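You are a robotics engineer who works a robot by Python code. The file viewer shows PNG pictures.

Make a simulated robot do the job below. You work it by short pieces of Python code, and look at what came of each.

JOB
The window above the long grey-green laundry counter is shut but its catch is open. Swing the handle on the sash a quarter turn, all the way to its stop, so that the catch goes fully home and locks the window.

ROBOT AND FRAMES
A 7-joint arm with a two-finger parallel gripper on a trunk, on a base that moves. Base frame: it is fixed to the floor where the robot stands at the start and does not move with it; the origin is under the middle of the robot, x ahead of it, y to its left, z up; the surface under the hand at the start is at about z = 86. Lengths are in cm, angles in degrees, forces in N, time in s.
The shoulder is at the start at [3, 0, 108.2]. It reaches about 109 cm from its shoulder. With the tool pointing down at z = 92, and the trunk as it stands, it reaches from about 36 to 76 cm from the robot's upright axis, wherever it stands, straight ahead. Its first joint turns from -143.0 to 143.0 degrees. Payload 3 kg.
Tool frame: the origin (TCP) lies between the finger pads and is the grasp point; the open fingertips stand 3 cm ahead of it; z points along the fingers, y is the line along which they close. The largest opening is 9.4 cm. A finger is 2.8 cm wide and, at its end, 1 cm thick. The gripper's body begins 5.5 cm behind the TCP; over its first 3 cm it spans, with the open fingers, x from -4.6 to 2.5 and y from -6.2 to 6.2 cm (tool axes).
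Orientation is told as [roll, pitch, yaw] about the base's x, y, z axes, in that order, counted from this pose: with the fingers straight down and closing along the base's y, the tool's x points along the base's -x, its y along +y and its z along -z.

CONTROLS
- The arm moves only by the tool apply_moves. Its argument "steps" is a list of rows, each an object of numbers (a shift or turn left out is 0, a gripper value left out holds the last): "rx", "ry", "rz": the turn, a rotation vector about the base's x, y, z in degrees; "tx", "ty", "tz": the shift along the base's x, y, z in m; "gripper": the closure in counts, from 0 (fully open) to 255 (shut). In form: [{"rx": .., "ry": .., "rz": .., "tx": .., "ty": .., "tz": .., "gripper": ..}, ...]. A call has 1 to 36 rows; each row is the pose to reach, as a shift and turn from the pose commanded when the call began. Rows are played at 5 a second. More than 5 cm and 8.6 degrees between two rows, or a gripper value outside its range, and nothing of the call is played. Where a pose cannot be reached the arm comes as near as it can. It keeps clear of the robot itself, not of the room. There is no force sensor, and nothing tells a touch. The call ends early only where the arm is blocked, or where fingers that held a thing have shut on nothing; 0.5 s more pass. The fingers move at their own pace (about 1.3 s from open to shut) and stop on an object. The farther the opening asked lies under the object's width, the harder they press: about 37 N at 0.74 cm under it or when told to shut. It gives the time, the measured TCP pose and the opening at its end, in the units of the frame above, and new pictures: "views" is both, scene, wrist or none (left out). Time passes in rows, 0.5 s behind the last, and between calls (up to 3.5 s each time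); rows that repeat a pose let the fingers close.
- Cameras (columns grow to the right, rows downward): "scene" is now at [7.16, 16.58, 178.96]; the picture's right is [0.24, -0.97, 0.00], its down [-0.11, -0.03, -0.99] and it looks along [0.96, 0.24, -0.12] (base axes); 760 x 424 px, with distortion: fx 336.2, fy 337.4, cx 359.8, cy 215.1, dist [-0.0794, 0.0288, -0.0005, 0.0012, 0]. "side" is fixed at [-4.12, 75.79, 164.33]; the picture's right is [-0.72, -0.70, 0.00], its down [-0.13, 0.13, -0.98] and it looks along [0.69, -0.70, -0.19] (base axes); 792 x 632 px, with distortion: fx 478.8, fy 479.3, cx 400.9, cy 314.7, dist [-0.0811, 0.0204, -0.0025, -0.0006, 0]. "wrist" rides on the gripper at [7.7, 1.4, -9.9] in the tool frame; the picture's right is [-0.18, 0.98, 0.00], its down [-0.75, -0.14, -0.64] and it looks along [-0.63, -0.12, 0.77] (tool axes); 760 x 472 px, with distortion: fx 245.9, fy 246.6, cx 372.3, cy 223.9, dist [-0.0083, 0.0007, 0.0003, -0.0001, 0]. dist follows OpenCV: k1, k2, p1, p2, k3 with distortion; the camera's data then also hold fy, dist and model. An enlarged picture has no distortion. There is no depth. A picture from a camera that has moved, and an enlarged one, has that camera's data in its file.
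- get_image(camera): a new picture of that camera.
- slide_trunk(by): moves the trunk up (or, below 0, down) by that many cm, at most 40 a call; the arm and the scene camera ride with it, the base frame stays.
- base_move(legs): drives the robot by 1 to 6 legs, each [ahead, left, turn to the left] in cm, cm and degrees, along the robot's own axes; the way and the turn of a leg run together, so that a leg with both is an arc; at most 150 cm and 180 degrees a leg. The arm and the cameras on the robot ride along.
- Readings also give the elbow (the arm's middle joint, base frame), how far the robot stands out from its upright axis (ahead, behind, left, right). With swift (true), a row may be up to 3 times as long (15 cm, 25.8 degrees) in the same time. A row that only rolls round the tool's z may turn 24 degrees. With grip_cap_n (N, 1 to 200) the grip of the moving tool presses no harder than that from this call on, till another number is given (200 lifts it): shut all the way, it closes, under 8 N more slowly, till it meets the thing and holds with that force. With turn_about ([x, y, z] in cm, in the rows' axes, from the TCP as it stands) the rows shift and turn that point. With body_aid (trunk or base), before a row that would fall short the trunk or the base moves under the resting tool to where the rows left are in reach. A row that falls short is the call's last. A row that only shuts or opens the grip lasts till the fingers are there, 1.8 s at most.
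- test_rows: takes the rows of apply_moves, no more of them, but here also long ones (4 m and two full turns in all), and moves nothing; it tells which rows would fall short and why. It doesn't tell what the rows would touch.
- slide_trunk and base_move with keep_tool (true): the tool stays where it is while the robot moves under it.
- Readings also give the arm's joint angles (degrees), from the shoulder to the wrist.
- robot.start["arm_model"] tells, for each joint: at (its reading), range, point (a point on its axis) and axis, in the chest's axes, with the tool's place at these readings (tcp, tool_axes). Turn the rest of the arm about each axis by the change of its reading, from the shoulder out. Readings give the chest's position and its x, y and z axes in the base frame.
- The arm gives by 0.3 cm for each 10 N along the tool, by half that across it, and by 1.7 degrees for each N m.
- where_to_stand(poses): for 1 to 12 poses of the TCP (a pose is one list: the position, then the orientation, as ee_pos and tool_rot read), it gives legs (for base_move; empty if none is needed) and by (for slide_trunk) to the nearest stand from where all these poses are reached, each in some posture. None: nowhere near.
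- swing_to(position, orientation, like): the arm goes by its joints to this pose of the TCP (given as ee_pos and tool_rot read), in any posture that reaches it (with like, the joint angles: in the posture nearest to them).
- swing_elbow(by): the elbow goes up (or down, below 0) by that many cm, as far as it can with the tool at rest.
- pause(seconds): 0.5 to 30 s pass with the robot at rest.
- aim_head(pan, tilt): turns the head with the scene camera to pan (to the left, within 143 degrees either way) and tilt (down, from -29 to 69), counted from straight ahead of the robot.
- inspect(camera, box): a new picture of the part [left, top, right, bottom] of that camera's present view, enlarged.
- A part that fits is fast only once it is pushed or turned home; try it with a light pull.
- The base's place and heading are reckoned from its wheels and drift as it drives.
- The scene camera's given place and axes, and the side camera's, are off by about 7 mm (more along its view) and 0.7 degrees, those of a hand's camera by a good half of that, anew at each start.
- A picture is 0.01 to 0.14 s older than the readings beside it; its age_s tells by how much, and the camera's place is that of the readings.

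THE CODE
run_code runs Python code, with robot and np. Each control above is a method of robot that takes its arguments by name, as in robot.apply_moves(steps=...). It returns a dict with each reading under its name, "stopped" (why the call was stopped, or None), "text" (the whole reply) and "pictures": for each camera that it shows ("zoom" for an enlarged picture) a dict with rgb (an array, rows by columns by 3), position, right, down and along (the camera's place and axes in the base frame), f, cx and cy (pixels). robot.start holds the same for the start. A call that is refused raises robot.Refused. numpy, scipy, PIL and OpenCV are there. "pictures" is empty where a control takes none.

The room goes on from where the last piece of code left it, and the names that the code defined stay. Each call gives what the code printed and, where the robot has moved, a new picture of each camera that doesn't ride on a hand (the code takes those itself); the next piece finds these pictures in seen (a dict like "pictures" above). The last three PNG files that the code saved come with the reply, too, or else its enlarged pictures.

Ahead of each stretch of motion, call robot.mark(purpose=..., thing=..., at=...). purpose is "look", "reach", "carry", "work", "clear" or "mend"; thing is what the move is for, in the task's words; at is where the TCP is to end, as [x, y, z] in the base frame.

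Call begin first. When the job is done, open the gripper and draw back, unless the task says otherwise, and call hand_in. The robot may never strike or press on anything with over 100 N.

Request:
begin()

```text
The code runs in /workdir/runs/start0.
time_s: 0.0
ee_pos: [47.7, 7.9, 99.83]
tool_rot: [-0.1, 0.1, 0.0]
opening: 9.4
joint angles: [-9.9, 12.6, -0.2, 28.4, 0.5, 9.4, 9.6]
elbow: [38.33, 6.19, 144.23]
trunk travel left (down, up): [-17.4, 21.6]
robot x, y, heading: [-0.08, -0.32, -0.1]
stands out: [53.2, 29.2, 26.7, 26.8]
chest position: [0.34, 0.15, 116.58]
chest axes: [[1.0, 0.0, -0.0023], [0.0, 1.0, -0.0011], [0.0023, 0.0011, 1.0]]
head pan, tilt: [13.7, 6.6]
at 0 s; pictures: scene, side
```

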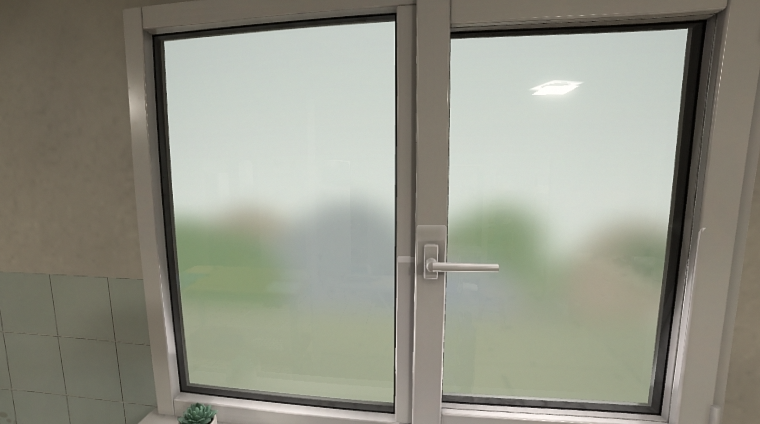

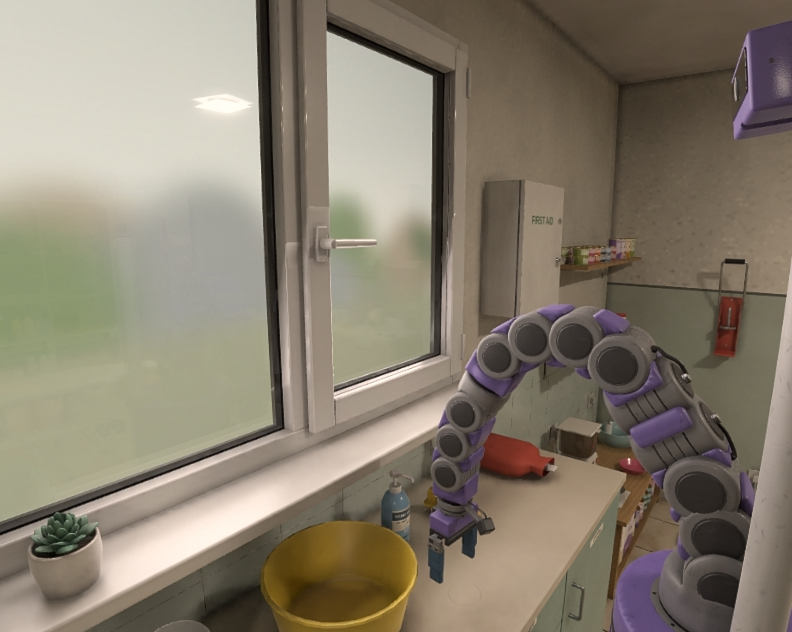

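```python
print(robot.start.keys())
print(robot.start['text'])
print(robot.start['arm_model'])
from PIL import Image
def sv(p,n): Image.fromarray(np.asarray(p['rgb']).astype(np.uint8)).save(n)
a=robot.inspect(camera='scene',box=[390,215,516,305]); za=a['pictures']['zoom']; sv(za,'za.png')
b=robot.inspect(camera='side',box=[270,190,402,295]); zb=b['pictures']['zoom']; sv(zb,'zb.png')
for z in (za,zb): print({k:v for k,v in z.items() if k!='rgb'}, np.shape(z['rgb']))
for k,z in robot.start['pictures'].items(): print(k,{k:v for k,v in z.items() if k!='rgb'})
```

```text
dict_keys(['stopped', 'text', 'time_s', 'ee_pos', 'tool_rot', 'opening', 'joint angles', 'elbow', 'trunk travel left (down, up)', 'robot x, y, heading', 'stands out', 'chest position', 'chest axes', 'head pan, tilt', 'pictures', 'arm_model'])
time_s: 0.0
ee_pos: [47.7, 7.9, 99.83]
tool_rot: [-0.1, 0.1, 0.0]
opening: 9.4
joint angles: [-9.9, 12.6, -0.2, 28.4, 0.5, 9.4, 9.6]
elbow: [38.33, 6.19, 144.23]
trunk travel left (down, up): [-17.4, 21.6]
robot x, y, heading: [-0.08, -0.32, -0.1]
stands out: [53.2, 29.2, 26.7, 26.8]
chest position: [0.34, 0.15, 116.58]
chest axes: [[1.0, 0.0, -0.0023], [0.0, 1.0, -0.0011], [0.0023, 0.0011, 1.0]]
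head pan, tilt: [13.7, 6.6]
{'at': [-9.86, 12.64, -0.15, 28.45, 0.5, 9.41, 9.61], 'range': [[-141.0, 141.0], [-24.0, 37.0], [-36.0, 36.0], [-17.0, 37.0], [-164.0, 164.0], [-39.0, 39.0], [-172.0, 172.0]], 'point': [[2.75, -0.12, -8.41], [7.04, 0.61, 12.92], [15.27, 2.05, 23.7], [37.84, 6.06, 27.56], [41.04, 6.61, 21.56], [47.21, 7.66, 3.03], [47.22, 7.67, -2.97]], 'axis': [[0.0023, 0.0011, -1.0], [-0.5138, 2.9557, 0.0022], [1.5573, 0.2716, -1.2252], [-0.6979, 3.9386, -0.014], [0.4693, 0.08, -0.8794], [-0.5007, 2.9579, 0.002], [0.0032, 0.0012, -1.0]], 'slides': [False, False, False, False, False, False, False], 'tcp': [47.27, 7.69, -16.47], 'tool_axes': [[-1.0, 0.0001, -0.0032], [0.0001, 1.0, 0.0012], [0.0032, 0.0012, -1.0]]}
{'position': array([  7.16,  16.58, 178.96]), 'right': array([ 2.376e-01, -9.714e-01,  6.000e-04]), 'down': array([-0.1144, -0.0285, -0.993 ]), 'along': array([ 0.9646,  0.2358, -0.1179]), 'f': 1547.1, 'cx': -56.2, 'cy': 0.3, 'age_s': 0.022} (422, 760, 3)
{'position': array([ -4.12,  75.79, 164.33]), 'right': array([-0.7159, -0.6982,  0.    ]), 'down': array([-0.13  ,  0.1333, -0.9825]), 'along': array([ 0.686 , -0.7034, -0.1862]), 'f': 2845.2, 'cx': 785.1, 'cy': 747.7, 'age_s': 0.036} (632, 792, 3)
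scene {'position': array([  7.16,  16.58, 178.96]), 'right': array([ 2.376e-01, -9.714e-01,  6.000e-04]), 'down': array([-0.1144, -0.0285, -0.993 ]), 'along': array([ 0.9646,  0.2358, -0.1179]), 'f': 336.2, 'cx': 359.8, 'cy': 215.1, 'fy': 337.4, 'dist': array([-0.0794,  0.0288, -0.0005,  0.0012,  0.    ]), 'model': 'radial', 'age_s': 0.022}
wrist {'position': array([ 40.03,   9.34, 109.76]), 'right': array([ 0.1843,  0.9829, -0.0016]), 'down': array([ 0.7544, -0.1404,  0.6411]), 'along': array([ 0.6299, -0.1194, -0.7674]), 'f': 245.9, 'cx': 372.3, 'cy': 223.9, 'fy': 246.6, 'dist': array([-0.0083,  0.0007,  0.0003, -0.0001,  0.    ]), 'model': 'radial', 'age_s': 0.038}
side {'position': array([ -4.12,  75.79, 164.33]), 'right': array([-0.7159, -0.6982,  0.    ]), 'down': array([-0.13  ,  0.1333, -0.9825]), 'along': array([ 0.686 , -0.7034, -0.1862]), 'f': 478.8, 'cx': 400.9, 'cy': 314.7, 'fy': 479.3, 'dist': array([-0.0811,  0.0204, -0.0025, -0.0006,  0.    ]), 'model': 'radial', 'age_s': 0.036}
at 0 s; pictures: za.png, zb.png
```

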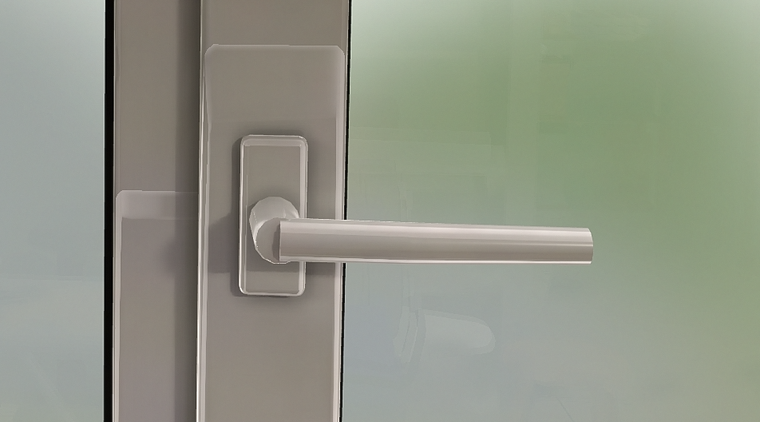

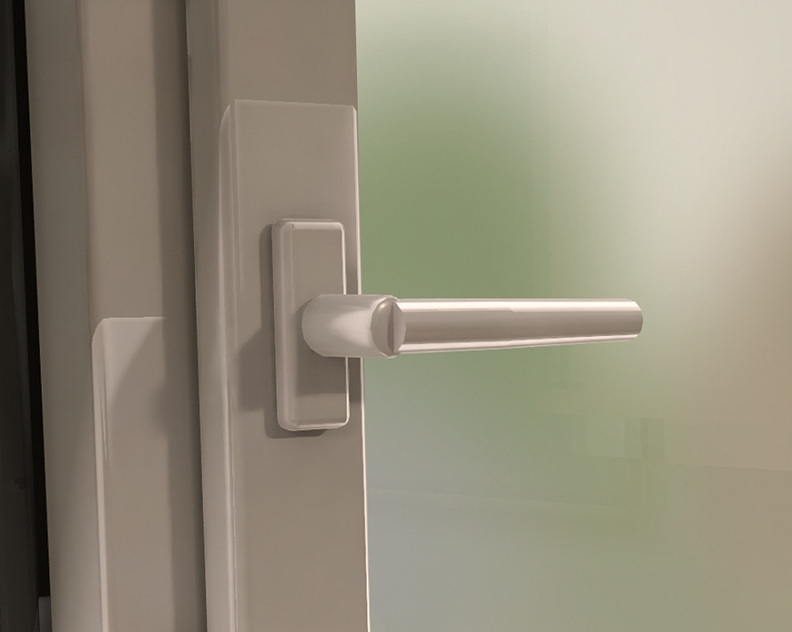

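```python
import cv2
def ray(p,u,v):
    f=p['f'];fy=p.get('fy',f)
    if 'dist' in p:
        K=np.array([[f,0,p['cx']],[0,fy,p['cy']],[0,0,1]])
        x,y=cv2.undistortPoints(np.array([[[u,v]]],float),K,np.array(p['dist'],float))[0,0]
    else: x,y=(u-p['cx'])/f,(v-p['cy'])/fy
    d=x*np.array(p['right'])+y*np.array(p['down'])+np.array(p['along'])
    return np.array(p['position'],float),d/np.linalg.norm(d)
def tri(*rs):
    A=np.zeros((3,3));b=np.zeros(3)
    for o,d in rs:
        M=np.eye(3)-np.outer(d,d);A+=M;b+=M@o
    X=np.linalg.solve(A,b)
    return X,[round(float(np.linalg.norm(np.cross(X-o,d))),2) for o,d in rs]
def proj(p,X):
    d=np.array(X,float)-p['position'];c=np.array([d@p['right'],d@p['down'],d@p['along']])
    f=p['f'];fy=p.get('fy',f)
    K=np.array([[f,0,p['cx']],[0,fy,p['cy']],[0,0,1]])
    return cv2.projectPoints(c[None],np.zeros(3),np.zeros(3),K,np.array(p.get('dist',np.zeros(5)),float))[0][0,0]
np.set_printoptions(precision=2,suppress=True)
pairs={'hubfront':((279,241),(390,326)),'tip':((592,246),(641,318)),'plateTR':((306,140),(343,224)),'plateTL':((243,139),(289,223)),'plateBR':((304,294),(348,424)),'plateBL':((241,293),(295,429)),'stickerTR':((345,48),(356,108)),'stickerTL':((208,46),(235,100))}
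for k,(a,b) in pairs.items(): print(k,*tri(ray(za,*a),ray(zb,*b)))
S=robot.start['pictures']
for k,(a,b) in {'glassTL':((451,39),(328,31)),'glassTR':((688,28),(436,73)),'glassBR':((650,403),(432,350)),'glassBL':((443,395),(333,385))}.items(): print(k,*tri(ray(S['scene'],*a),ray(S['side'],*b)))
sv(S['wrist'],'w.png')
a=robot.inspect(camera='scene',box=[340,0,760,424]); sv(a['pictures']['zoom'],'a.png')
b=robot.inspect(camera='side',box=[220,0,520,460]); sv(b['pictures']['zoom'],'b.png')
```

```text
hubfront [ 70.75  17.77 161.07] [0.55, 0.55]
tip [ 72.13   5.44 161.13] [0.73, 0.73]
plateTR [ 74.44  16.8  164.47] [0.68, 0.68]
plateTL [ 73.83  19.44 164.51] [0.68, 0.68]
plateBR [ 74.61  16.71 157.67] [0.59, 0.59]
plateBL [ 73.96  19.39 157.69] [0.61, 0.61]
stickerTR [ 75.52  15.27 168.36] [0.7, 0.7]
stickerTL [ 74.28  21.05 168.43] [0.69, 0.69]
glassTL [ 74.08  15.28 202.6 ] [1.58, 1.58]
glassTR [ 84.14 -28.42 205.67] [1.16, 1.16]
glassBR [ 88.74 -32.49 126.84] [0.65, 0.65]
glassBL [ 77.16  14.49 130.06] [0.7, 0.7]
at 0 s; pictures: w.png, a.png, b.png
```

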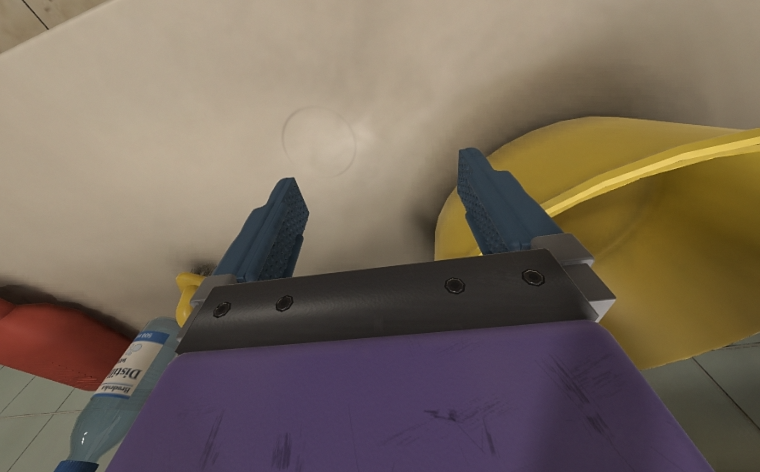

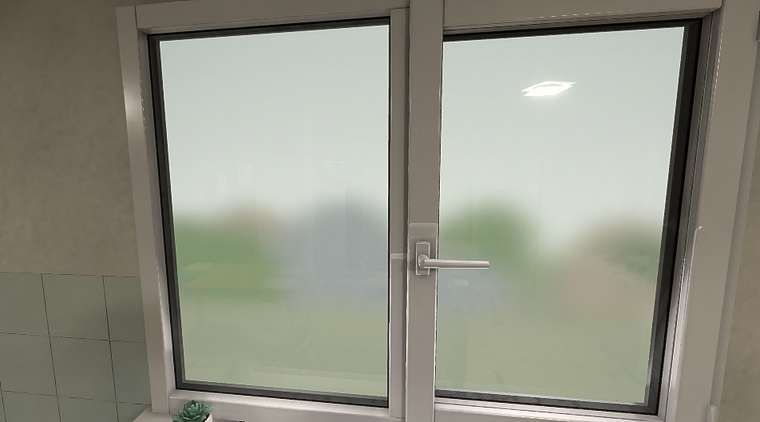

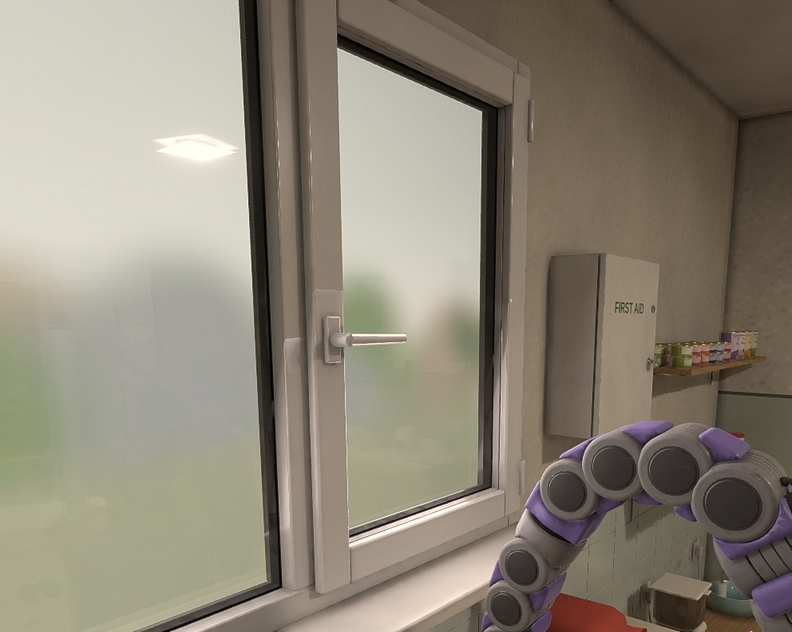

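```python
from scipy.ndimage import map_coordinates, gaussian_filter
def edge(p,a,b,w=4,n=40,sign=0):
    g=gaussian_filter(np.asarray(p['rgb'],float).mean(2),0.7)
    a=np.array(a,float);b=np.array(b,float);t=(b-a)/np.linalg.norm(b-a);nn=np.array([-t[1],t[0]])
    s=np.arange(-w,w+.01,0.1);pts=[]
    for l in np.linspace(0,1,n):
        c=a+(b-a)*l;q=c+s[:,None]*nn
        v=np.gradient(map_coordinates(g,[q[:,1],q[:,0]],order=3))
        v=np.abs(v) if sign==0 else v*sign
        pts.append(q[np.argmax(v)])
    return np.array(pts)
def plane(p,pts):
    D=np.array([ray(p,*q)[1] for q in pts])
    for i in range(3):
        n=np.linalg.svd(D)[2][-1];r=np.abs(D@n);D=D[r<=max(2.5*np.median(r),1e-5)]
    return n,float(np.std(D@n)*p['f'])
def hd(n):
    d=np.cross(n,[0,0,1]);d/=np.linalg.norm(d);d*=np.sign(d[1]);return np.degrees(np.arctan2(-d[0],d[1]))
for cam,ls in {'scene':[((170,41),(390,21)),((192,385),(390,403)),((456,39),(684,29)),((447,395),(645,404))],'side':[((10,520),(270,425)),((338,384),(428,352)),((331,32),(432,72)),((100,632),(430,432))]}.items():
    N=[]
    for l in ls:
        n,r=plane(S[cam],edge(S[cam],*l));N.append(n);print(cam,l,round(hd(n),2),round(r,2))
    d=np.linalg.svd(np.array(N))[2][-1];d*=np.sign(d[1]);print(d,np.degrees(np.arctan2(-d[0],d[1])),np.degrees(np.arcsin(d[2])))
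```

```text
scene ((170, 41), (390, 21)) 4.82 0.05
scene ((192, 385), (390, 403)) 4.9 0.67
scene ((456, 39), (684, 29)) 4.57 0.04
scene ((447, 395), (645, 404)) 6.81 0.06
[-0.09  1.   -0.01] 5.401575888574539 -0.29916114560850743
side ((10, 520), (270, 425)) 3.86 0.94
side ((338, 384), (428, 352)) 4.36 0.06
side ((331, 32), (432, 72)) 6.55 0.05
side ((100, 632), (430, 432)) 8.14 2.48
[-0.12  0.99  0.01] 6.619481690927878 0.40100573508064147
at 0 s; pictures: none, as the robot has not moved
```

```python
from scipy.spatial.transform import Rotation as Ro, Slerp
R0=np.diag([-1.,1,-1])
def rpy2R(r): return Ro.from_euler('xyz',r,degrees=True).as_matrix()@R0
def R2rpy(R): return Ro.from_matrix(R@R0.T).as_euler('xyz',degrees=True)
yaw=np.radians(5.5)
N=np.array([np.cos(yaw),np.sin(yaw),0]);L=np.array([np.sin(yaw),-np.cos(yaw),0]);Z=np.array([0,0,1.])
hub=np.array([71.2,17.8,161.1])
Rg=np.column_stack([L,np.cross(N,L),N])
def pose(th,r=7.5,back=1.0):
    Q=Ro.from_rotvec(N*np.radians(th)).as_matrix()
    return hub+Q@L*r-N*back,Q@Rg
ps=[pose(0,back=12),pose(0),pose(30),pose(60),pose(89),pose(95),pose(89,back=12)]
pl=[list(map(float,np.r_[p,R2rpy(R)])) for p,R in ps]
print(np.array(pl))
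print(robot.where_to_stand(poses=pl)['text'])
def rows(path,p0,Rc,g=None):
    out=[]
    for i,(p,R) in enumerate(path):
        rv=Ro.from_matrix(R@Rc.T).as_rotvec(degrees=True);t=(np.array(p)-p0)/100
        d=dict(tx=t[0],ty=t[1],tz=t[2],rx=rv[0],ry=rv[1],rz=rv[2]);d={k:float(v) for k,v in d.items()}
        if g is not None: d['gripper']=float(g[i] if np.ndim(g) else g)
        out.append(d)
    return out
p0=np.array(robot.start['ee_pos']);Rc=rpy2R(robot.start['tool_rot'])
r=robot.test_rows(steps=rows(ps,p0,Rc));print(r)
```

```text
[[ 59.97   9.18 161.1  -90.     0.    95.5 ]
 [ 70.92  10.24 161.1  -90.     0.    95.5 ]
 [ 70.83  11.24 157.35 -90.   -30.    95.5 ]
 [ 70.56  13.97 154.6  -90.   -60.    95.5 ]
 [ 70.22  17.57 153.6  -90.   -89.    95.5 ]
 [ 70.14  18.35 153.63  90.   -85.   -84.5 ]
 [ 59.27  16.52 153.6  -90.   -89.    95.5 ]]
legs: []
by: 0.0
{'stopped': None, 'text': 'every row is in reach', 'every row is in reach': '', 'pictures': {}}
at 0 s; pictures: scene, side
```

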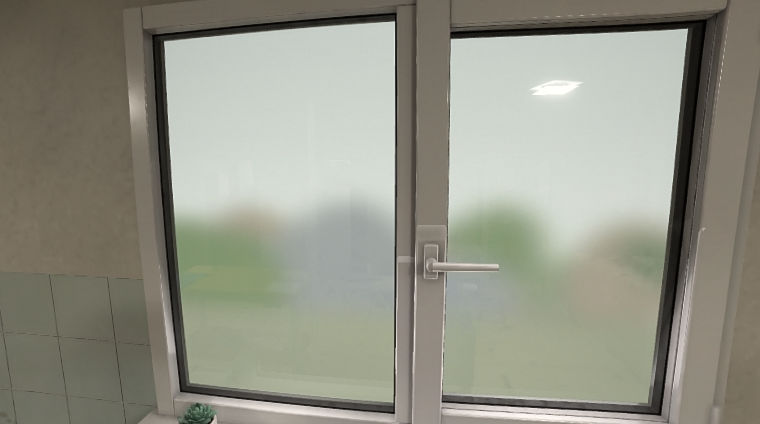

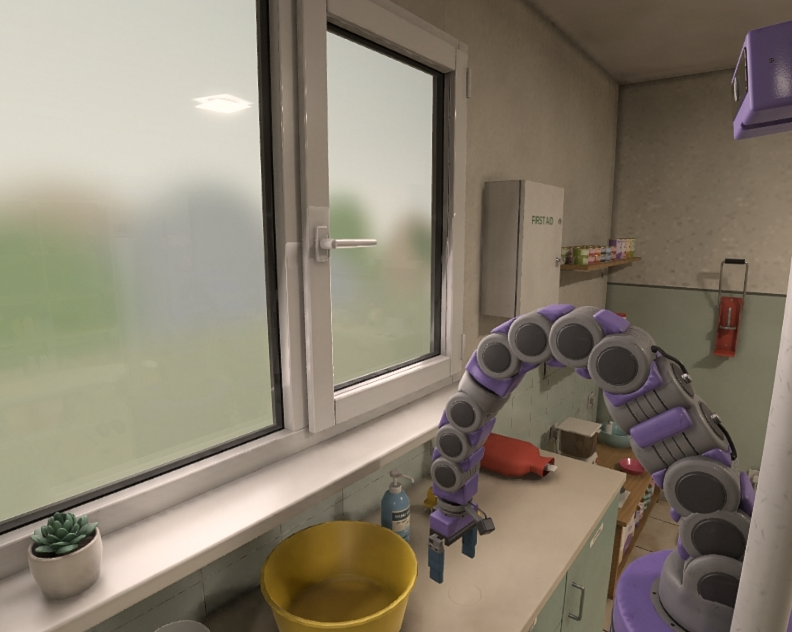

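```python
pl_,e=tri(ray(S['scene'],199,413),ray(S['side'],64,532));print('plant',pl_,e)
def onplane(r,P,n): o,d=r;return o+d*((np.array(P)-o)@n)/(d@n)
# sill height from the joint between frame and sill
for uv in [(200,503),(330,440)]: print('frame foot',onplane(ray(S['side'],*uv),[77,18,0],N))
pb=onplane(ray(S['side'],72,585),pl_,N);print('pot base',pb)
for uv in [(200,555),(330,487),(420,440)]: print('sill edge',onplane(ray(S['side'],*uv),pb,Z))
am=robot.start['arm_model'];C=np.array(robot.start['chest position']);CA=np.array(robot.start['chest axes']).T
def fk(q):
    R=np.eye(3);t=np.zeros(3);P=[]
    for i in range(7):
        a=np.array(am['axis'][i]);pt=np.array(am['point'][i]);P.append(C+CA@(R@pt+t))
        Q=Ro.from_rotvec(a*np.radians(q[i]-am['at'][i])).as_matrix()
        t=R@(pt-Q@pt)+t;R=R@Q
    return C+CA@(R@np.array(am['tcp'])+t),CA@R@np.array(am['tool_axes']).T,P
from scipy.optimize import least_squares
lo,hi=np.array(am['range']).T
def ik(p,R,q0):
    def f(q):
        a,B,_=fk(q);return np.r_[a-p,Ro.from_matrix(B@R.T).as_rotvec(degrees=True)*.5,(q-q0)*0.01*np.array([1,3,2,4,1,3,1])]
    s=least_squares(f,np.clip(q0,lo+1e-3,hi-1e-3),bounds=(lo,hi));return s.x,np.linalg.norm(s.fun[:6])
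pp,Rp=pose(0,back=11)
sl=Slerp([0,1],Ro.from_matrix([Rc,Rp]))
n=24
def ease(n,k=3):
    w=np.minimum(np.minimum(np.arange(1,n+1),np.arange(n,0,-1)),k).astype(float);return np.cumsum(w)/w.sum()
c1=np.array([48,8,125.]);c2=np.array([52,8.5,156.])
path=[((1-s)**3*p0+3*s*(1-s)**2*c1+3*s*s*(1-s)*c2+s**3*pp,sl(min(s,1)).as_matrix()) for s in ease(n)]
q=np.array(am['at'])
for p,R in path+ps[1:]:
    q,e=ik(p,R,q);print(p,q.round(0),round(e,2),fk(q)[2][3])
print(robot.test_rows(steps=rows(path+ps[1:],p0,Rc))['text'])
```

```text
plant [ 64.57  68.6  125.24] [0.06, 0.06]
frame foot [ 74.23  46.82 115.77]
frame foot [ 77.26  15.28 116.54]
pot base [ 64.54  68.84 117.11]
sill edge [ 58.77  53.42 117.11]
sill edge [ 60.55  28.11 117.11]
sill edge [ 61.98   1.9  117.11]
[ 47.72   7.9  100.98] [-10.  12.  -1.  29.   0.   9.  10.] 0.0 [ 37.7   6.9 144.9]
[ 47.76   7.92 103.3 ] [-11.  11.  -2.  29.  -1.   9.  11.] 0.0 [ 36.33   7.98 146.92]
[ 47.87   7.94 106.82] [-13.   9.  -4.  30.  -2.   9.  12.] 0.0 [ 33.98   9.46 149.71]
[ 48.03   7.96 110.37] [-15.   7.  -5.  31.  -3.   9.  12.] 0.0 [ 31.38  10.71 152.17]
[ 48.24   7.99 113.95] [-16.   5.  -7.  31.  -5.  10.  12.] 0.0 [ 28.65  11.68 154.3 ]
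[ 48.49   8.03 117.52] [-18.   4.  -8.  32.  -6.  10.  11.] 0.0 [ 25.9   12.35 156.08]
[ 48.8    8.07 121.08] [-20.   2.  -9.  32.  -8.  11.  10.] 0.0 [ 23.23  12.75 157.55]
[ 49.15   8.11 124.6 ] [-21.   1. -10.  32. -10.  11.   8.] 0.0 [ 20.73  12.89 158.71]
[ 49.56   8.16 128.08] [-22.  -1. -11.  31. -12.  12.   6.] 0.0 [ 18.48  12.84 159.62]
[ 50.01   8.22 131.48] [-23.  -2. -11.  31. -14.  12.   4.] 0.0 [ 16.52  12.63 160.32]
[ 50.52   8.27 134.79] [-23.  -3. -12.  31. -17.  12.   2.] 0.0 [ 14.86  12.31 160.85]
[ 51.08   8.34 137.99] [-23.  -4. -12.  30. -19.  12.  -1.] 0.0 [ 13.51  11.92 161.26]
[ 51.7    8.4  141.07] [-23.  -4. -12.  30. -21.  12.  -4.] 0.0 [ 12.47  11.49 161.58]
[ 52.37   8.47 144.01] [-23.  -5. -12.  29. -24.  12.  -8.] 0.0 [ 11.71  11.02 161.83]
[ 53.09   8.55 146.79] [-22.  -5. -12.  29. -26.  11. -11.] 0.0 [ 11.23  10.53 162.04]
[ 53.88   8.62 149.39] [-21.  -6. -11.  28. -28.  11. -14.] 0.0 [ 10.99  10.03 162.23]
[ 54.71   8.71 151.79] [-20.  -6. -11.  28. -30.  10. -17.] 0.0 [ 10.99   9.52 162.38]
[ 55.61   8.79 153.98] [-19.  -6. -10.  28. -32.   9. -20.] 0.0 [ 11.2    9.   162.51]
[ 56.56   8.88 155.94] [-17.  -6.  -9.  27. -35.   7. -23.] 0.0 [ 11.63   8.49 162.61]
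[ 57.57   8.98 157.65] [-16.  -6.  -9.  27. -37.   6. -26.] 0.0 [ 12.25   7.98 162.66]
[ 58.65   9.07 159.09] [-14.  -5.  -8.  26. -39.   4. -28.] 0.0 [ 13.06   7.5  162.65]
[ 59.78   9.18 160.25] [-12.  -5.  -8.  26. -41.   3. -31.] 0.0 [ 14.08   7.09 162.55]
[ 60.57   9.24 160.85] [-11.  -4.  -8.  26. -42.   1. -32.] 0.0 [ 14.86   6.89 162.42]
[ 60.97   9.28 161.1 ] [-10.  -4.  -8.  25. -43.   1. -32.] 0.0 [ 15.29   6.81 162.33]
[ 70.92  10.24 161.1 ] [-15.   2.   3.  18. -42.   5. -55.] 0.08 [ 25.62   4.22 158.56]
[ 70.83  11.24 157.35] [ -6.   2.  -8.  20. -18.   2. -26.] 0.06 [ 25.22   7.15 158.01]
[ 70.56  13.97 154.6 ] [ -2.   1. -17.  20.   6.   1.  -3.] 0.05 [ 24.95  10.26 156.13]
[ 70.22  17.57 153.6 ] [  2.   1. -26.  19.  19.   3.  31.] 0.08 [ 24.65  12.71 153.1 ]
[ 70.14  18.35 153.63] [  3.   1. -28.  18.  20.   4.  42.] 0.02 [ 24.69  12.91 152.26]
[ 59.27  16.52 153.6 ] [-17.  -4. -22.  28.   6.  -2.  36.] 0.03 [ 13.96  15.53 158.07]
every row is in reach
at 0 s; pictures: scene, side
```

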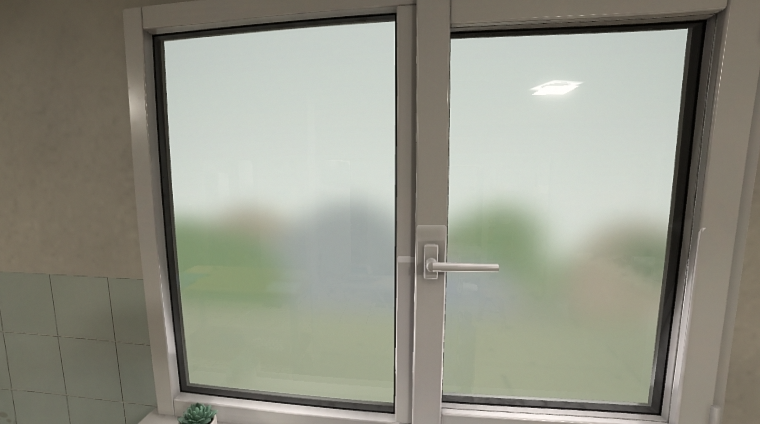

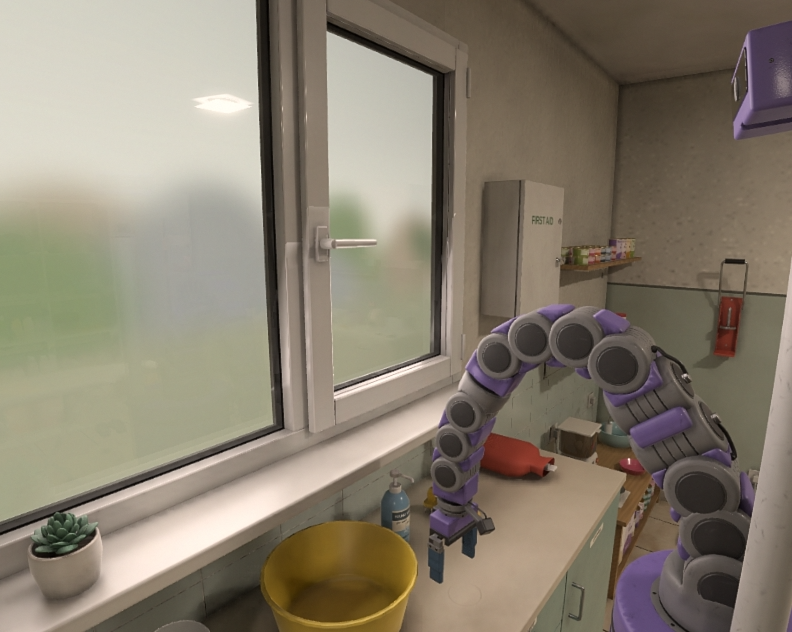

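```python
c1=np.array([49,8,123.]);c2=np.array([54,8.6,156.])
path=[((1-s)**3*p0+3*s*(1-s)**2*c1+3*s*s*(1-s)*c2+s**3*pp,sl(min(s,1)).as_matrix()) for s in ease(22)]
st=rows(path,p0,Rc,0)
print(robot.test_rows(steps=st)['text'])
robot.mark(purpose='reach',thing='handle on the sash',at=[float(x) for x in pose(0)[0]])
r1=robot.apply_moves(steps=st,views='both');print(r1['text'])
cp,cR=pp.copy(),Rp.copy()
w1=r1['pictures']['wrist'];sv(w1,'w.png')
print(proj(w1,hub),proj(w1,hub+12.4*L))
```

```text
every row is in reach
time_s: 4.9
ee_pos: [61.01, 9.3, 160.99]
tool_rot: [-89.7, 0.0, 95.5]
opening: 9.4
joint angles: [-0.6, -1.3, -9.4, 24.8, -40.1, -3.1, -31.4]
elbow: [15.02, 7.41, 163.22]
joints allow a turn about the tool's z of: [360.0, -40.0]
trunk travel left (down, up): [-17.4, 21.6]
robot x, y, heading: [-0.08, -0.32, -0.1]
stands out: [64.2, 29.3, 26.7, 26.8]
chest position: [0.32, 0.06, 116.73]
chest axes: [[1.0, 0.0, -0.0013], [0.0, 1.0, -0.001], [0.0013, 0.001, 1.0]]
head pan, tilt: [13.7, 6.6]
[385.13 206.96] [359.37  70.56]
at 5 s; pictures: scene, side, w.png
```

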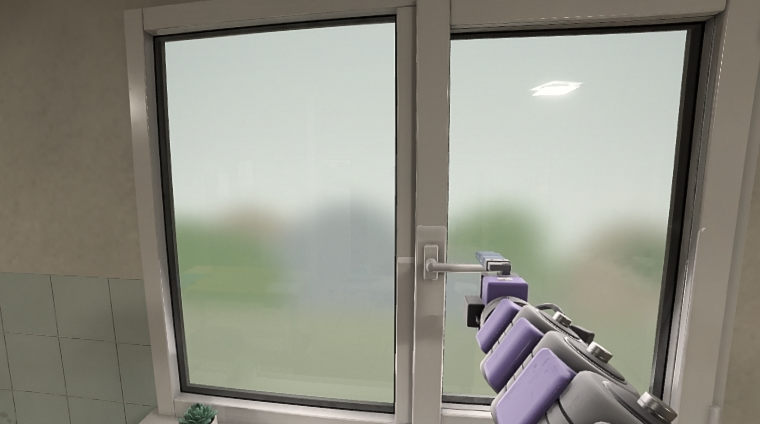

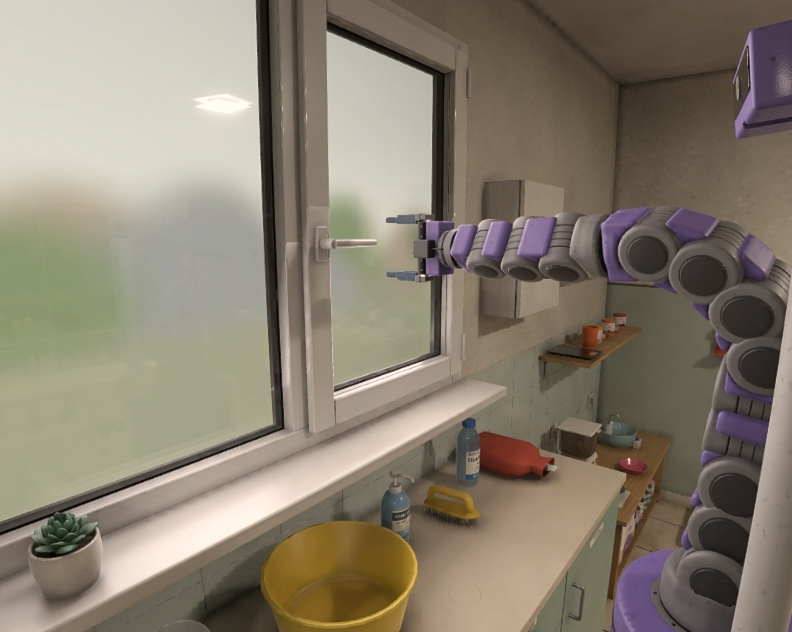

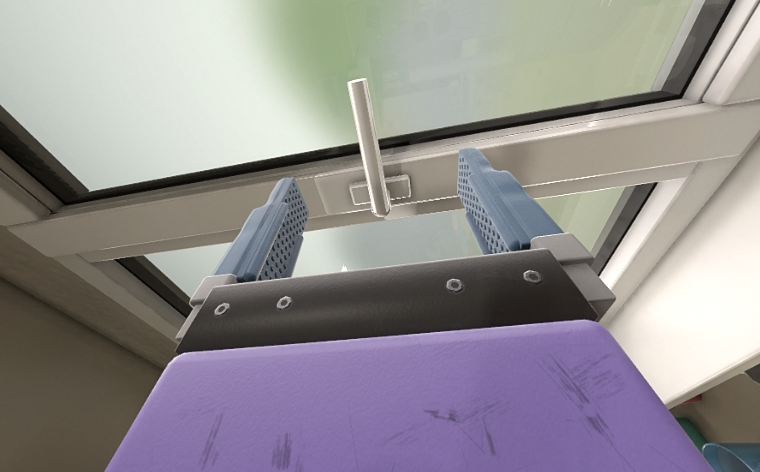

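```python
zw=robot.inspect(camera='wrist',box=[250,65,510,235])['pictures']['zoom'];sv(zw,'zw.png')
zs=robot.inspect(camera='side',box=[300,185,450,305])['pictures']['zoom'];sv(zs,'zs.png')
zc=robot.inspect(camera='scene',box=[405,230,545,310])['pictures']['zoom'];sv(zc,'zc.png')
for z in (zw,zs,zc): print({k:v for k,v in z.items() if k!='rgb'}, np.shape(z['rgb']))
```

```text
{'position': array([ 52.  ,   0.76, 159.74]), 'right': array([-0.02,  0.18, -0.98]), 'down': array([-0.71,  0.69,  0.14]), 'along': array([0.7 , 0.7 , 0.11]), 'f': 681.4, 'cx': 358.3, 'cy': 441.8, 'age_s': 0.045} (473, 760, 3)
{'position': array([ -4.12,  75.79, 164.33]), 'right': array([-0.72, -0.7 ,  0.  ]), 'down': array([-0.13,  0.13, -0.98]), 'along': array([ 0.69, -0.7 , -0.19]), 'f': 2506.8, 'cx': 532.6, 'cy': 683.1, 'age_s': 0.043} (632, 792, 3)
{'position': array([  6.98,  16.56, 179.06]), 'right': array([ 0.24, -0.97,  0.  ]), 'down': array([-0.11, -0.03, -0.99]), 'along': array([ 0.96,  0.24, -0.12]), 'f': 1723.2, 'cx': -222.9, 'cy': -76.4, 'age_s': 0.029} (422, 760, 3)
at 5 s; pictures: zw.png, zs.png, zc.png
```

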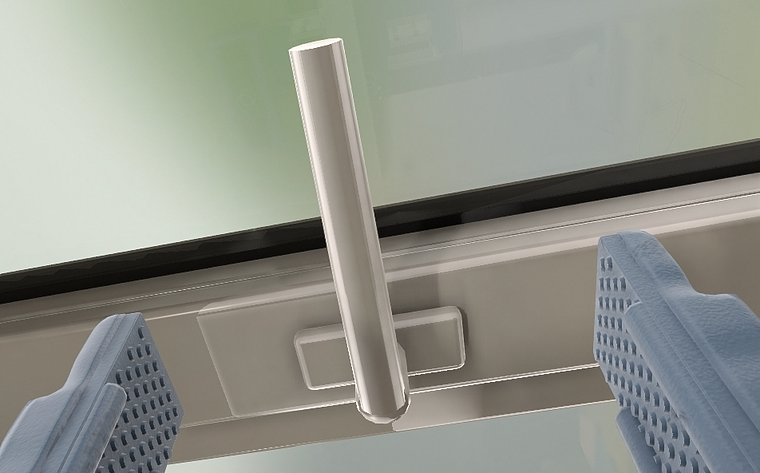

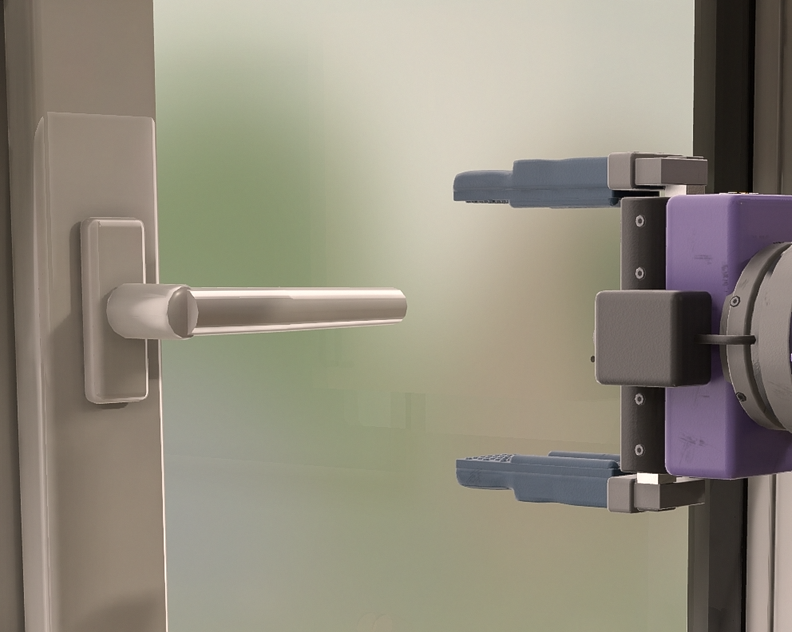

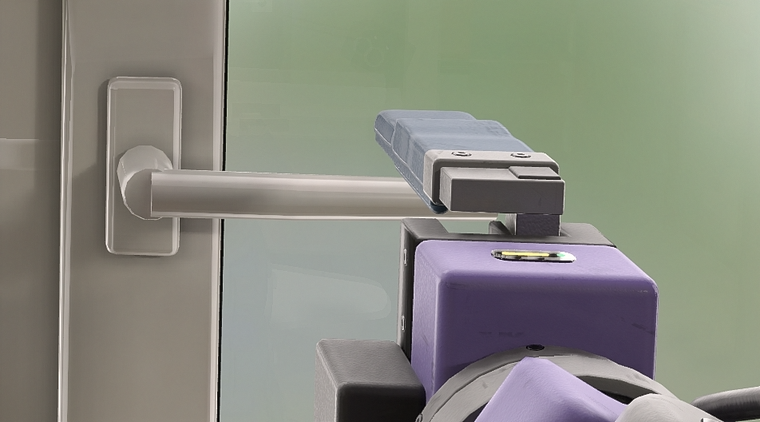

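```python
T1=np.array(r1['ee_pos']);Q1=rpy2R(r1['tool_rot'])
def tp(v,T=T1,Q=Q1): return T+Q@np.array(v,float)
def adj(p,e,Q=None):
    p=dict(p);dt=e[:3];rv=np.radians(e[3:])
    if Q is not None: dt=Q@dt;rv=Q@rv
    M=Ro.from_rotvec(rv).as_matrix();p['position']=p['position']+dt
    for k in('right','down','along'):p[k]=M@p[k]
    return p
print(Q1)
def model(x):
    h=x[:3];yw=np.radians(x[3]);ln,dp,pw,ph=x[4:8]
    n=np.array([np.cos(yw),np.sin(yw),0]);l=np.array([np.sin(yw),-np.cos(yw),0])
    return dict(hub=h,tip=h+l*ln+n*x[8],TR=h+n*dp+l*pw+Z*ph,TL=h+n*dp-l*pw+Z*ph,BR=h+n*dp+l*pw-Z*ph,BL=h+n*dp-l*pw-Z*ph,sTR=x[9:12],sTL=x[12:15])
obs=[('c',za,'hub',(279,241),2),('c',za,'tip',(591,246),3),('c',za,'TR',(307,138),3),('c',za,'TL',(242,137),3),('c',za,'BR',(304,295),3),('c',za,'BL',(240,294),3),('c',za,'sTR',(345,47),3),('c',za,'sTL',(209,45),3),
('s',zb,'hub',(389,326),3),('s',zb,'tip',(634,318),4),('s',zb,'TR',(344,223),3),('s',zb,'TL',(289,222),3),('s',zb,'BR',(349,424),3),('s',zb,'BL',(295,430),3),('s',zb,'sTR',(355,106),3),('s',zb,'sTL',(235,99),3),
('w',zw,'tip',(316,45),2),('w',zw,'TR',(295,334),3),('w',zw,'TL',(309,390),3),('w',zw,'BR',(461,309),3),('w',zw,'BL',(465,366),3),('w',zw,'sTR',(196,314),3),('w',zw,'sTL',(233,416),3),('w',zw,'hub',(383,403),6),
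('w',zw,tp([1.4,4.7,3]),(600,237),8),('w',zw,tp([1.4,-4.7,3]),(142,314),8),('w',zw,tp([-1.4,4.7,3]),(594,352),8),('w',zw,tp([-1.4,-4.7,3]),(183,415),8),
('s',zs,tp([-1.4,-4.7,3]),(453,200),3),('s',zs,tp([-1.4,4.7,3]),(456,460),3),('c',zc,tp([0,-5.7,3]),(424,111),4)]
for c,p,k,uv,s in obs:
    if not isinstance(k,str): print(c,proj(p,k),uv)
def res(x):
    m=model(x);E={'c':x[15:21],'s':x[21:27],'w':x[27:33]};o=[]
    for c,p,k,uv,s in obs:
        X=m[k] if isinstance(k,str) else k
        o+=list((proj(adj(p,E[c],p.get('Q',Q1) if c=='w' else None),X)-uv)/s)
    return np.r_[o,E['c']/.5,E['s']/.5,E['w']/.3,(x[3]-5.6)/.6,x[8]/.3]
x0=np.r_[hub,5.5,12.4,3.4,1.4,3.4,0,75.5,15.3,168.4,74.3,21,168.4,np.zeros(18)]
s=least_squares(res,x0);X=s.x;sd=np.sqrt(np.diag(np.linalg.inv(s.jac.T@s.jac)))
print(X[:15],sd[:9],X[15:].reshape(3,6),s.fun,sep='\n')
```

```text
[[ 0.1  -0.01  1.  ]
 [-1.   -0.    0.1 ]
 [-0.   -1.   -0.01]]
w [587.85 236.94] (600, 237)
w [134.05 314.83] (142, 314)
w [584.09 356.06] (594, 352)
w [180.13 417.27] (183, 415)
s [438.91 170.76] (453, 200)
s [441.66 427.38] (456, 460)
c [415.51 113.07] (424, 111)
[ 71.05  17.98 161.64   5.67  12.     3.47   1.32   3.41   0.02  75.61
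  15.66 168.95  74.92  21.11 168.98]
[0.16 0.09 0.07 0.51 0.09 0.13 0.04 0.04 0.19]
[[ 0.87  0.09 -0.16  0.33  0.06 -0.07]
 [-0.04  0.27  0.31 -0.31 -0.39  0.22]
 [ 0.04 -0.2  -0.06  0.04 -0.11 -0.18]]
[ 0.47 -1.11 -0.96  0.81  0.04  0.68  0.69  0.52 -0.13  0.06  0.44 -0.37
 -1.05  0.04  0.85 -0.03  0.51  0.45  0.17  0.17  0.43 -0.33 -1.18 -0.06
  0.67  0.47 -0.98 -0.15  0.52 -0.16 -0.34 -0.14 -0.61 -0.23 -0.03  1.19
  0.15 -0.25  0.06  0.53  0.49 -0.26  0.01 -0.67  0.36  0.55  0.31 -0.3
 -0.4  -0.24  0.16 -0.31 -0.31  0.24  0.62 -0.12  0.18  0.65  0.08 -1.
 -0.44 -0.01  1.73  0.19 -0.33  0.67  0.12 -0.15 -0.07  0.54  0.62 -0.62
 -0.78  0.44  0.13 -0.67 -0.2   0.13 -0.35 -0.59  0.12  0.08]
at 5 s; pictures: none, as the robot has not moved
```

```python
hub=X[:3].copy();yaw=np.radians(X[3])
N=np.array([np.cos(yaw),np.sin(yaw),0]);L=np.array([np.sin(yaw),-np.cos(yaw),0]);Rg=np.column_stack([L,np.cross(N,L),N])
BK=0.8
pg,Rgg=pose(0,back=BK)
sl=Slerp([0,1],Ro.from_matrix([cR,Rgg]))
ss=ease(7,2)
path=[(cp+(pg-cp)*s,sl(min(s,1)).as_matrix()) for s in ss]+[(pg,Rgg)]
g=[round(140*s) for s in ss]+[255]
arc=[pose(t,back=BK) for t in np.linspace(6,96,16)]
print(robot.test_rows(steps=rows(path+arc+[pose(92,back=13)],cp,cR))['text'])
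robot.mark(purpose='reach',thing='handle on the sash',at=[float(x) for x in pg])
r2=robot.apply_moves(steps=rows(path,cp,cR,g),views='both');print(r2['text'])
cp,cR=pg.copy(),Rgg.copy()
w2=r2['pictures']['wrist'];sv(w2,'w.png')
zs2=robot.inspect(camera='side',box=[290,185,440,305])['pictures']['zoom'];sv(zs2,'zs.png')
zc2=robot.inspect(camera='scene',box=[395,230,535,310])['pictures']['zoom'];sv(zc2,'zc.png')
```

```text
every row is in reach
time_s: 7.5
ee_pos: [71.11, 10.48, 161.61]
tool_rot: [-89.8, 0.2, 95.6]
opening: 1.63
joint angles: [-3.6, 4.8, -4.8, 18.8, -45.5, 0.2, -35.4]
elbow: [24.91, 5.73, 162.08]
joints allow a turn about the tool's z of: [360.0, -250.0]
trunk travel left (down, up): [-17.4, 21.6]
robot x, y, heading: [-0.07, -0.32, -0.1]
stands out: [74.1, 29.2, 26.7, 26.8]
chest position: [0.35, 0.05, 116.73]
chest axes: [[1.0, 0.0, -0.0015], [0.0, 1.0, -0.0009], [0.0015, 0.0009, 1.0]]
head pan, tilt: [13.7, 6.6]
at 7 s; pictures: scene, side, w.png, zs.png, zc.png
```

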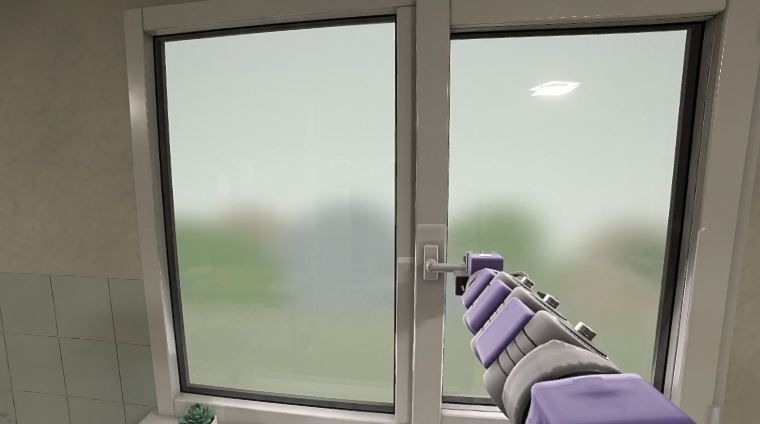

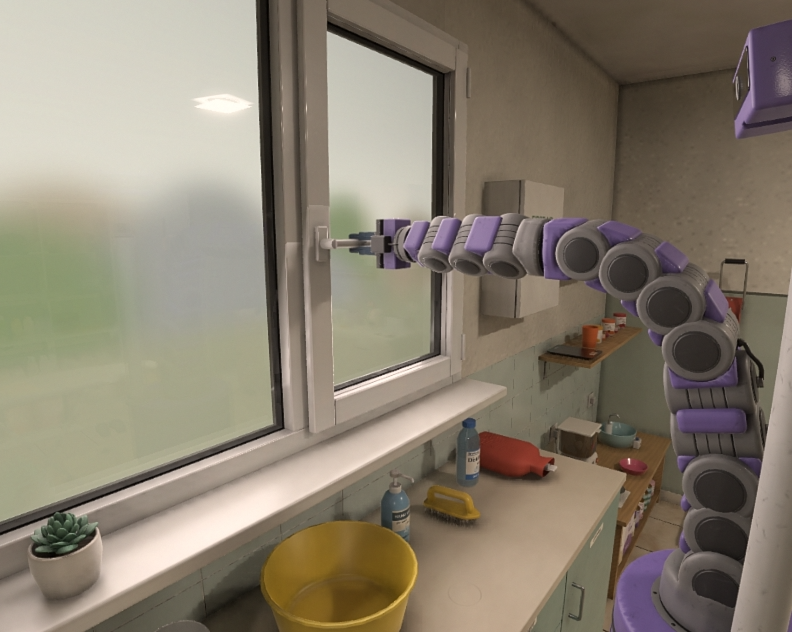

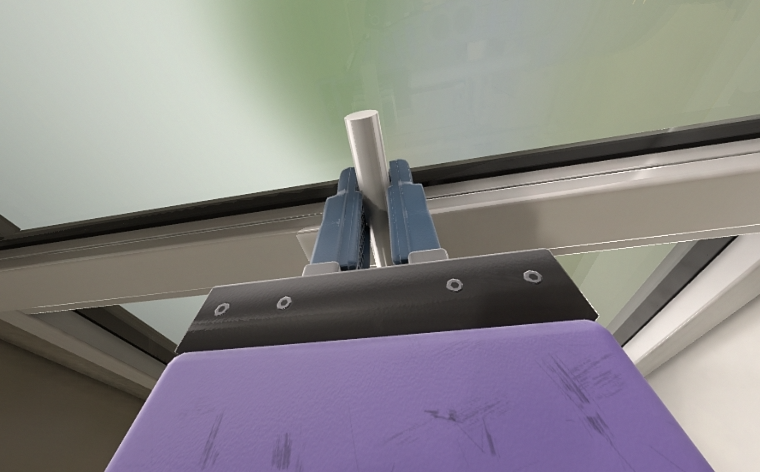

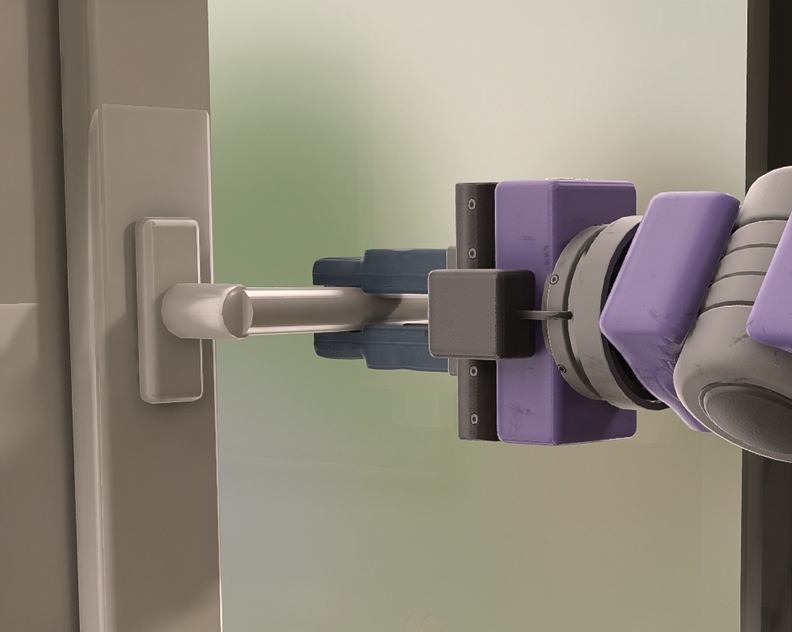

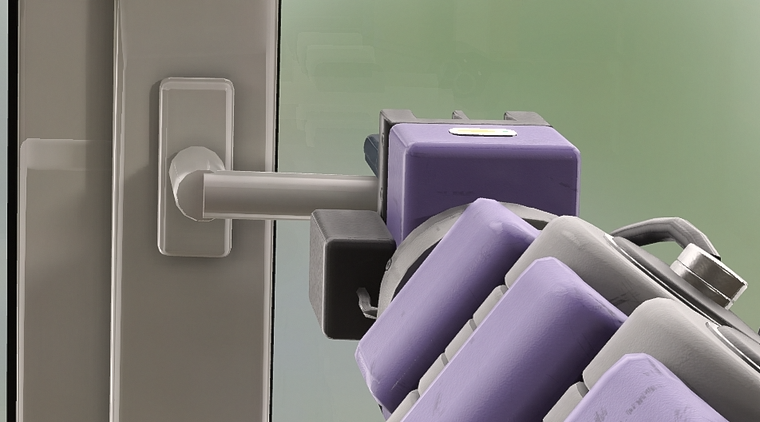

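```python
def state(r):
    p=np.array(r['ee_pos'])-hub;R=rpy2R(r['tool_rot'])
    return dict(ang=round(np.degrees(np.arctan2(-p[2],p@L)),2),rad=round(np.hypot(p[2],p@L),2),dep=round(p@N,2),roll=round(np.degrees(np.arctan2(-R[2,0],R[:,0]@L)),2),err=np.array(r['ee_pos'])-cp,rerr=Ro.from_matrix(R@cR.T).as_rotvec(degrees=True),op=r['opening'],stop=r['stopped'])
print(state(r2))
robot.mark(purpose='work',thing='handle on the sash',at=[float(x) for x in pose(90,back=BK)[0]])
path=[pose(t,back=BK) for t in (2,4.5,7)]
r3=robot.apply_moves(steps=rows(path,cp,cR,255),views='wrist');cp,cR=path[-1]
print(state(r3));sv(r3['pictures']['wrist'],'w.png')
sv(robot.inspect(camera='scene',box=[395,230,535,310])['pictures']['zoom'],'zc.png')
```

```text
{'ang': np.float64(0.24), 'rad': np.float64(7.47), 'dep': np.float64(-0.68), 'roll': np.float64(-0.2), 'err': array([ 0.12,  0.04, -0.03]), 'rerr': array([-0.22,  0.18, -0.07]), 'op': 1.63, 'stop': None}
{'ang': np.float64(0.47), 'rad': np.float64(7.45), 'dep': np.float64(-1.07), 'roll': np.float64(4.7), 'err': array([-0.27, -0.03,  0.85]), 'rerr': array([-2.22, -0.93,  0.36]), 'op': 1.81, 'stop': None}
at 8 s; pictures: scene, side, w.png, zc.png
```

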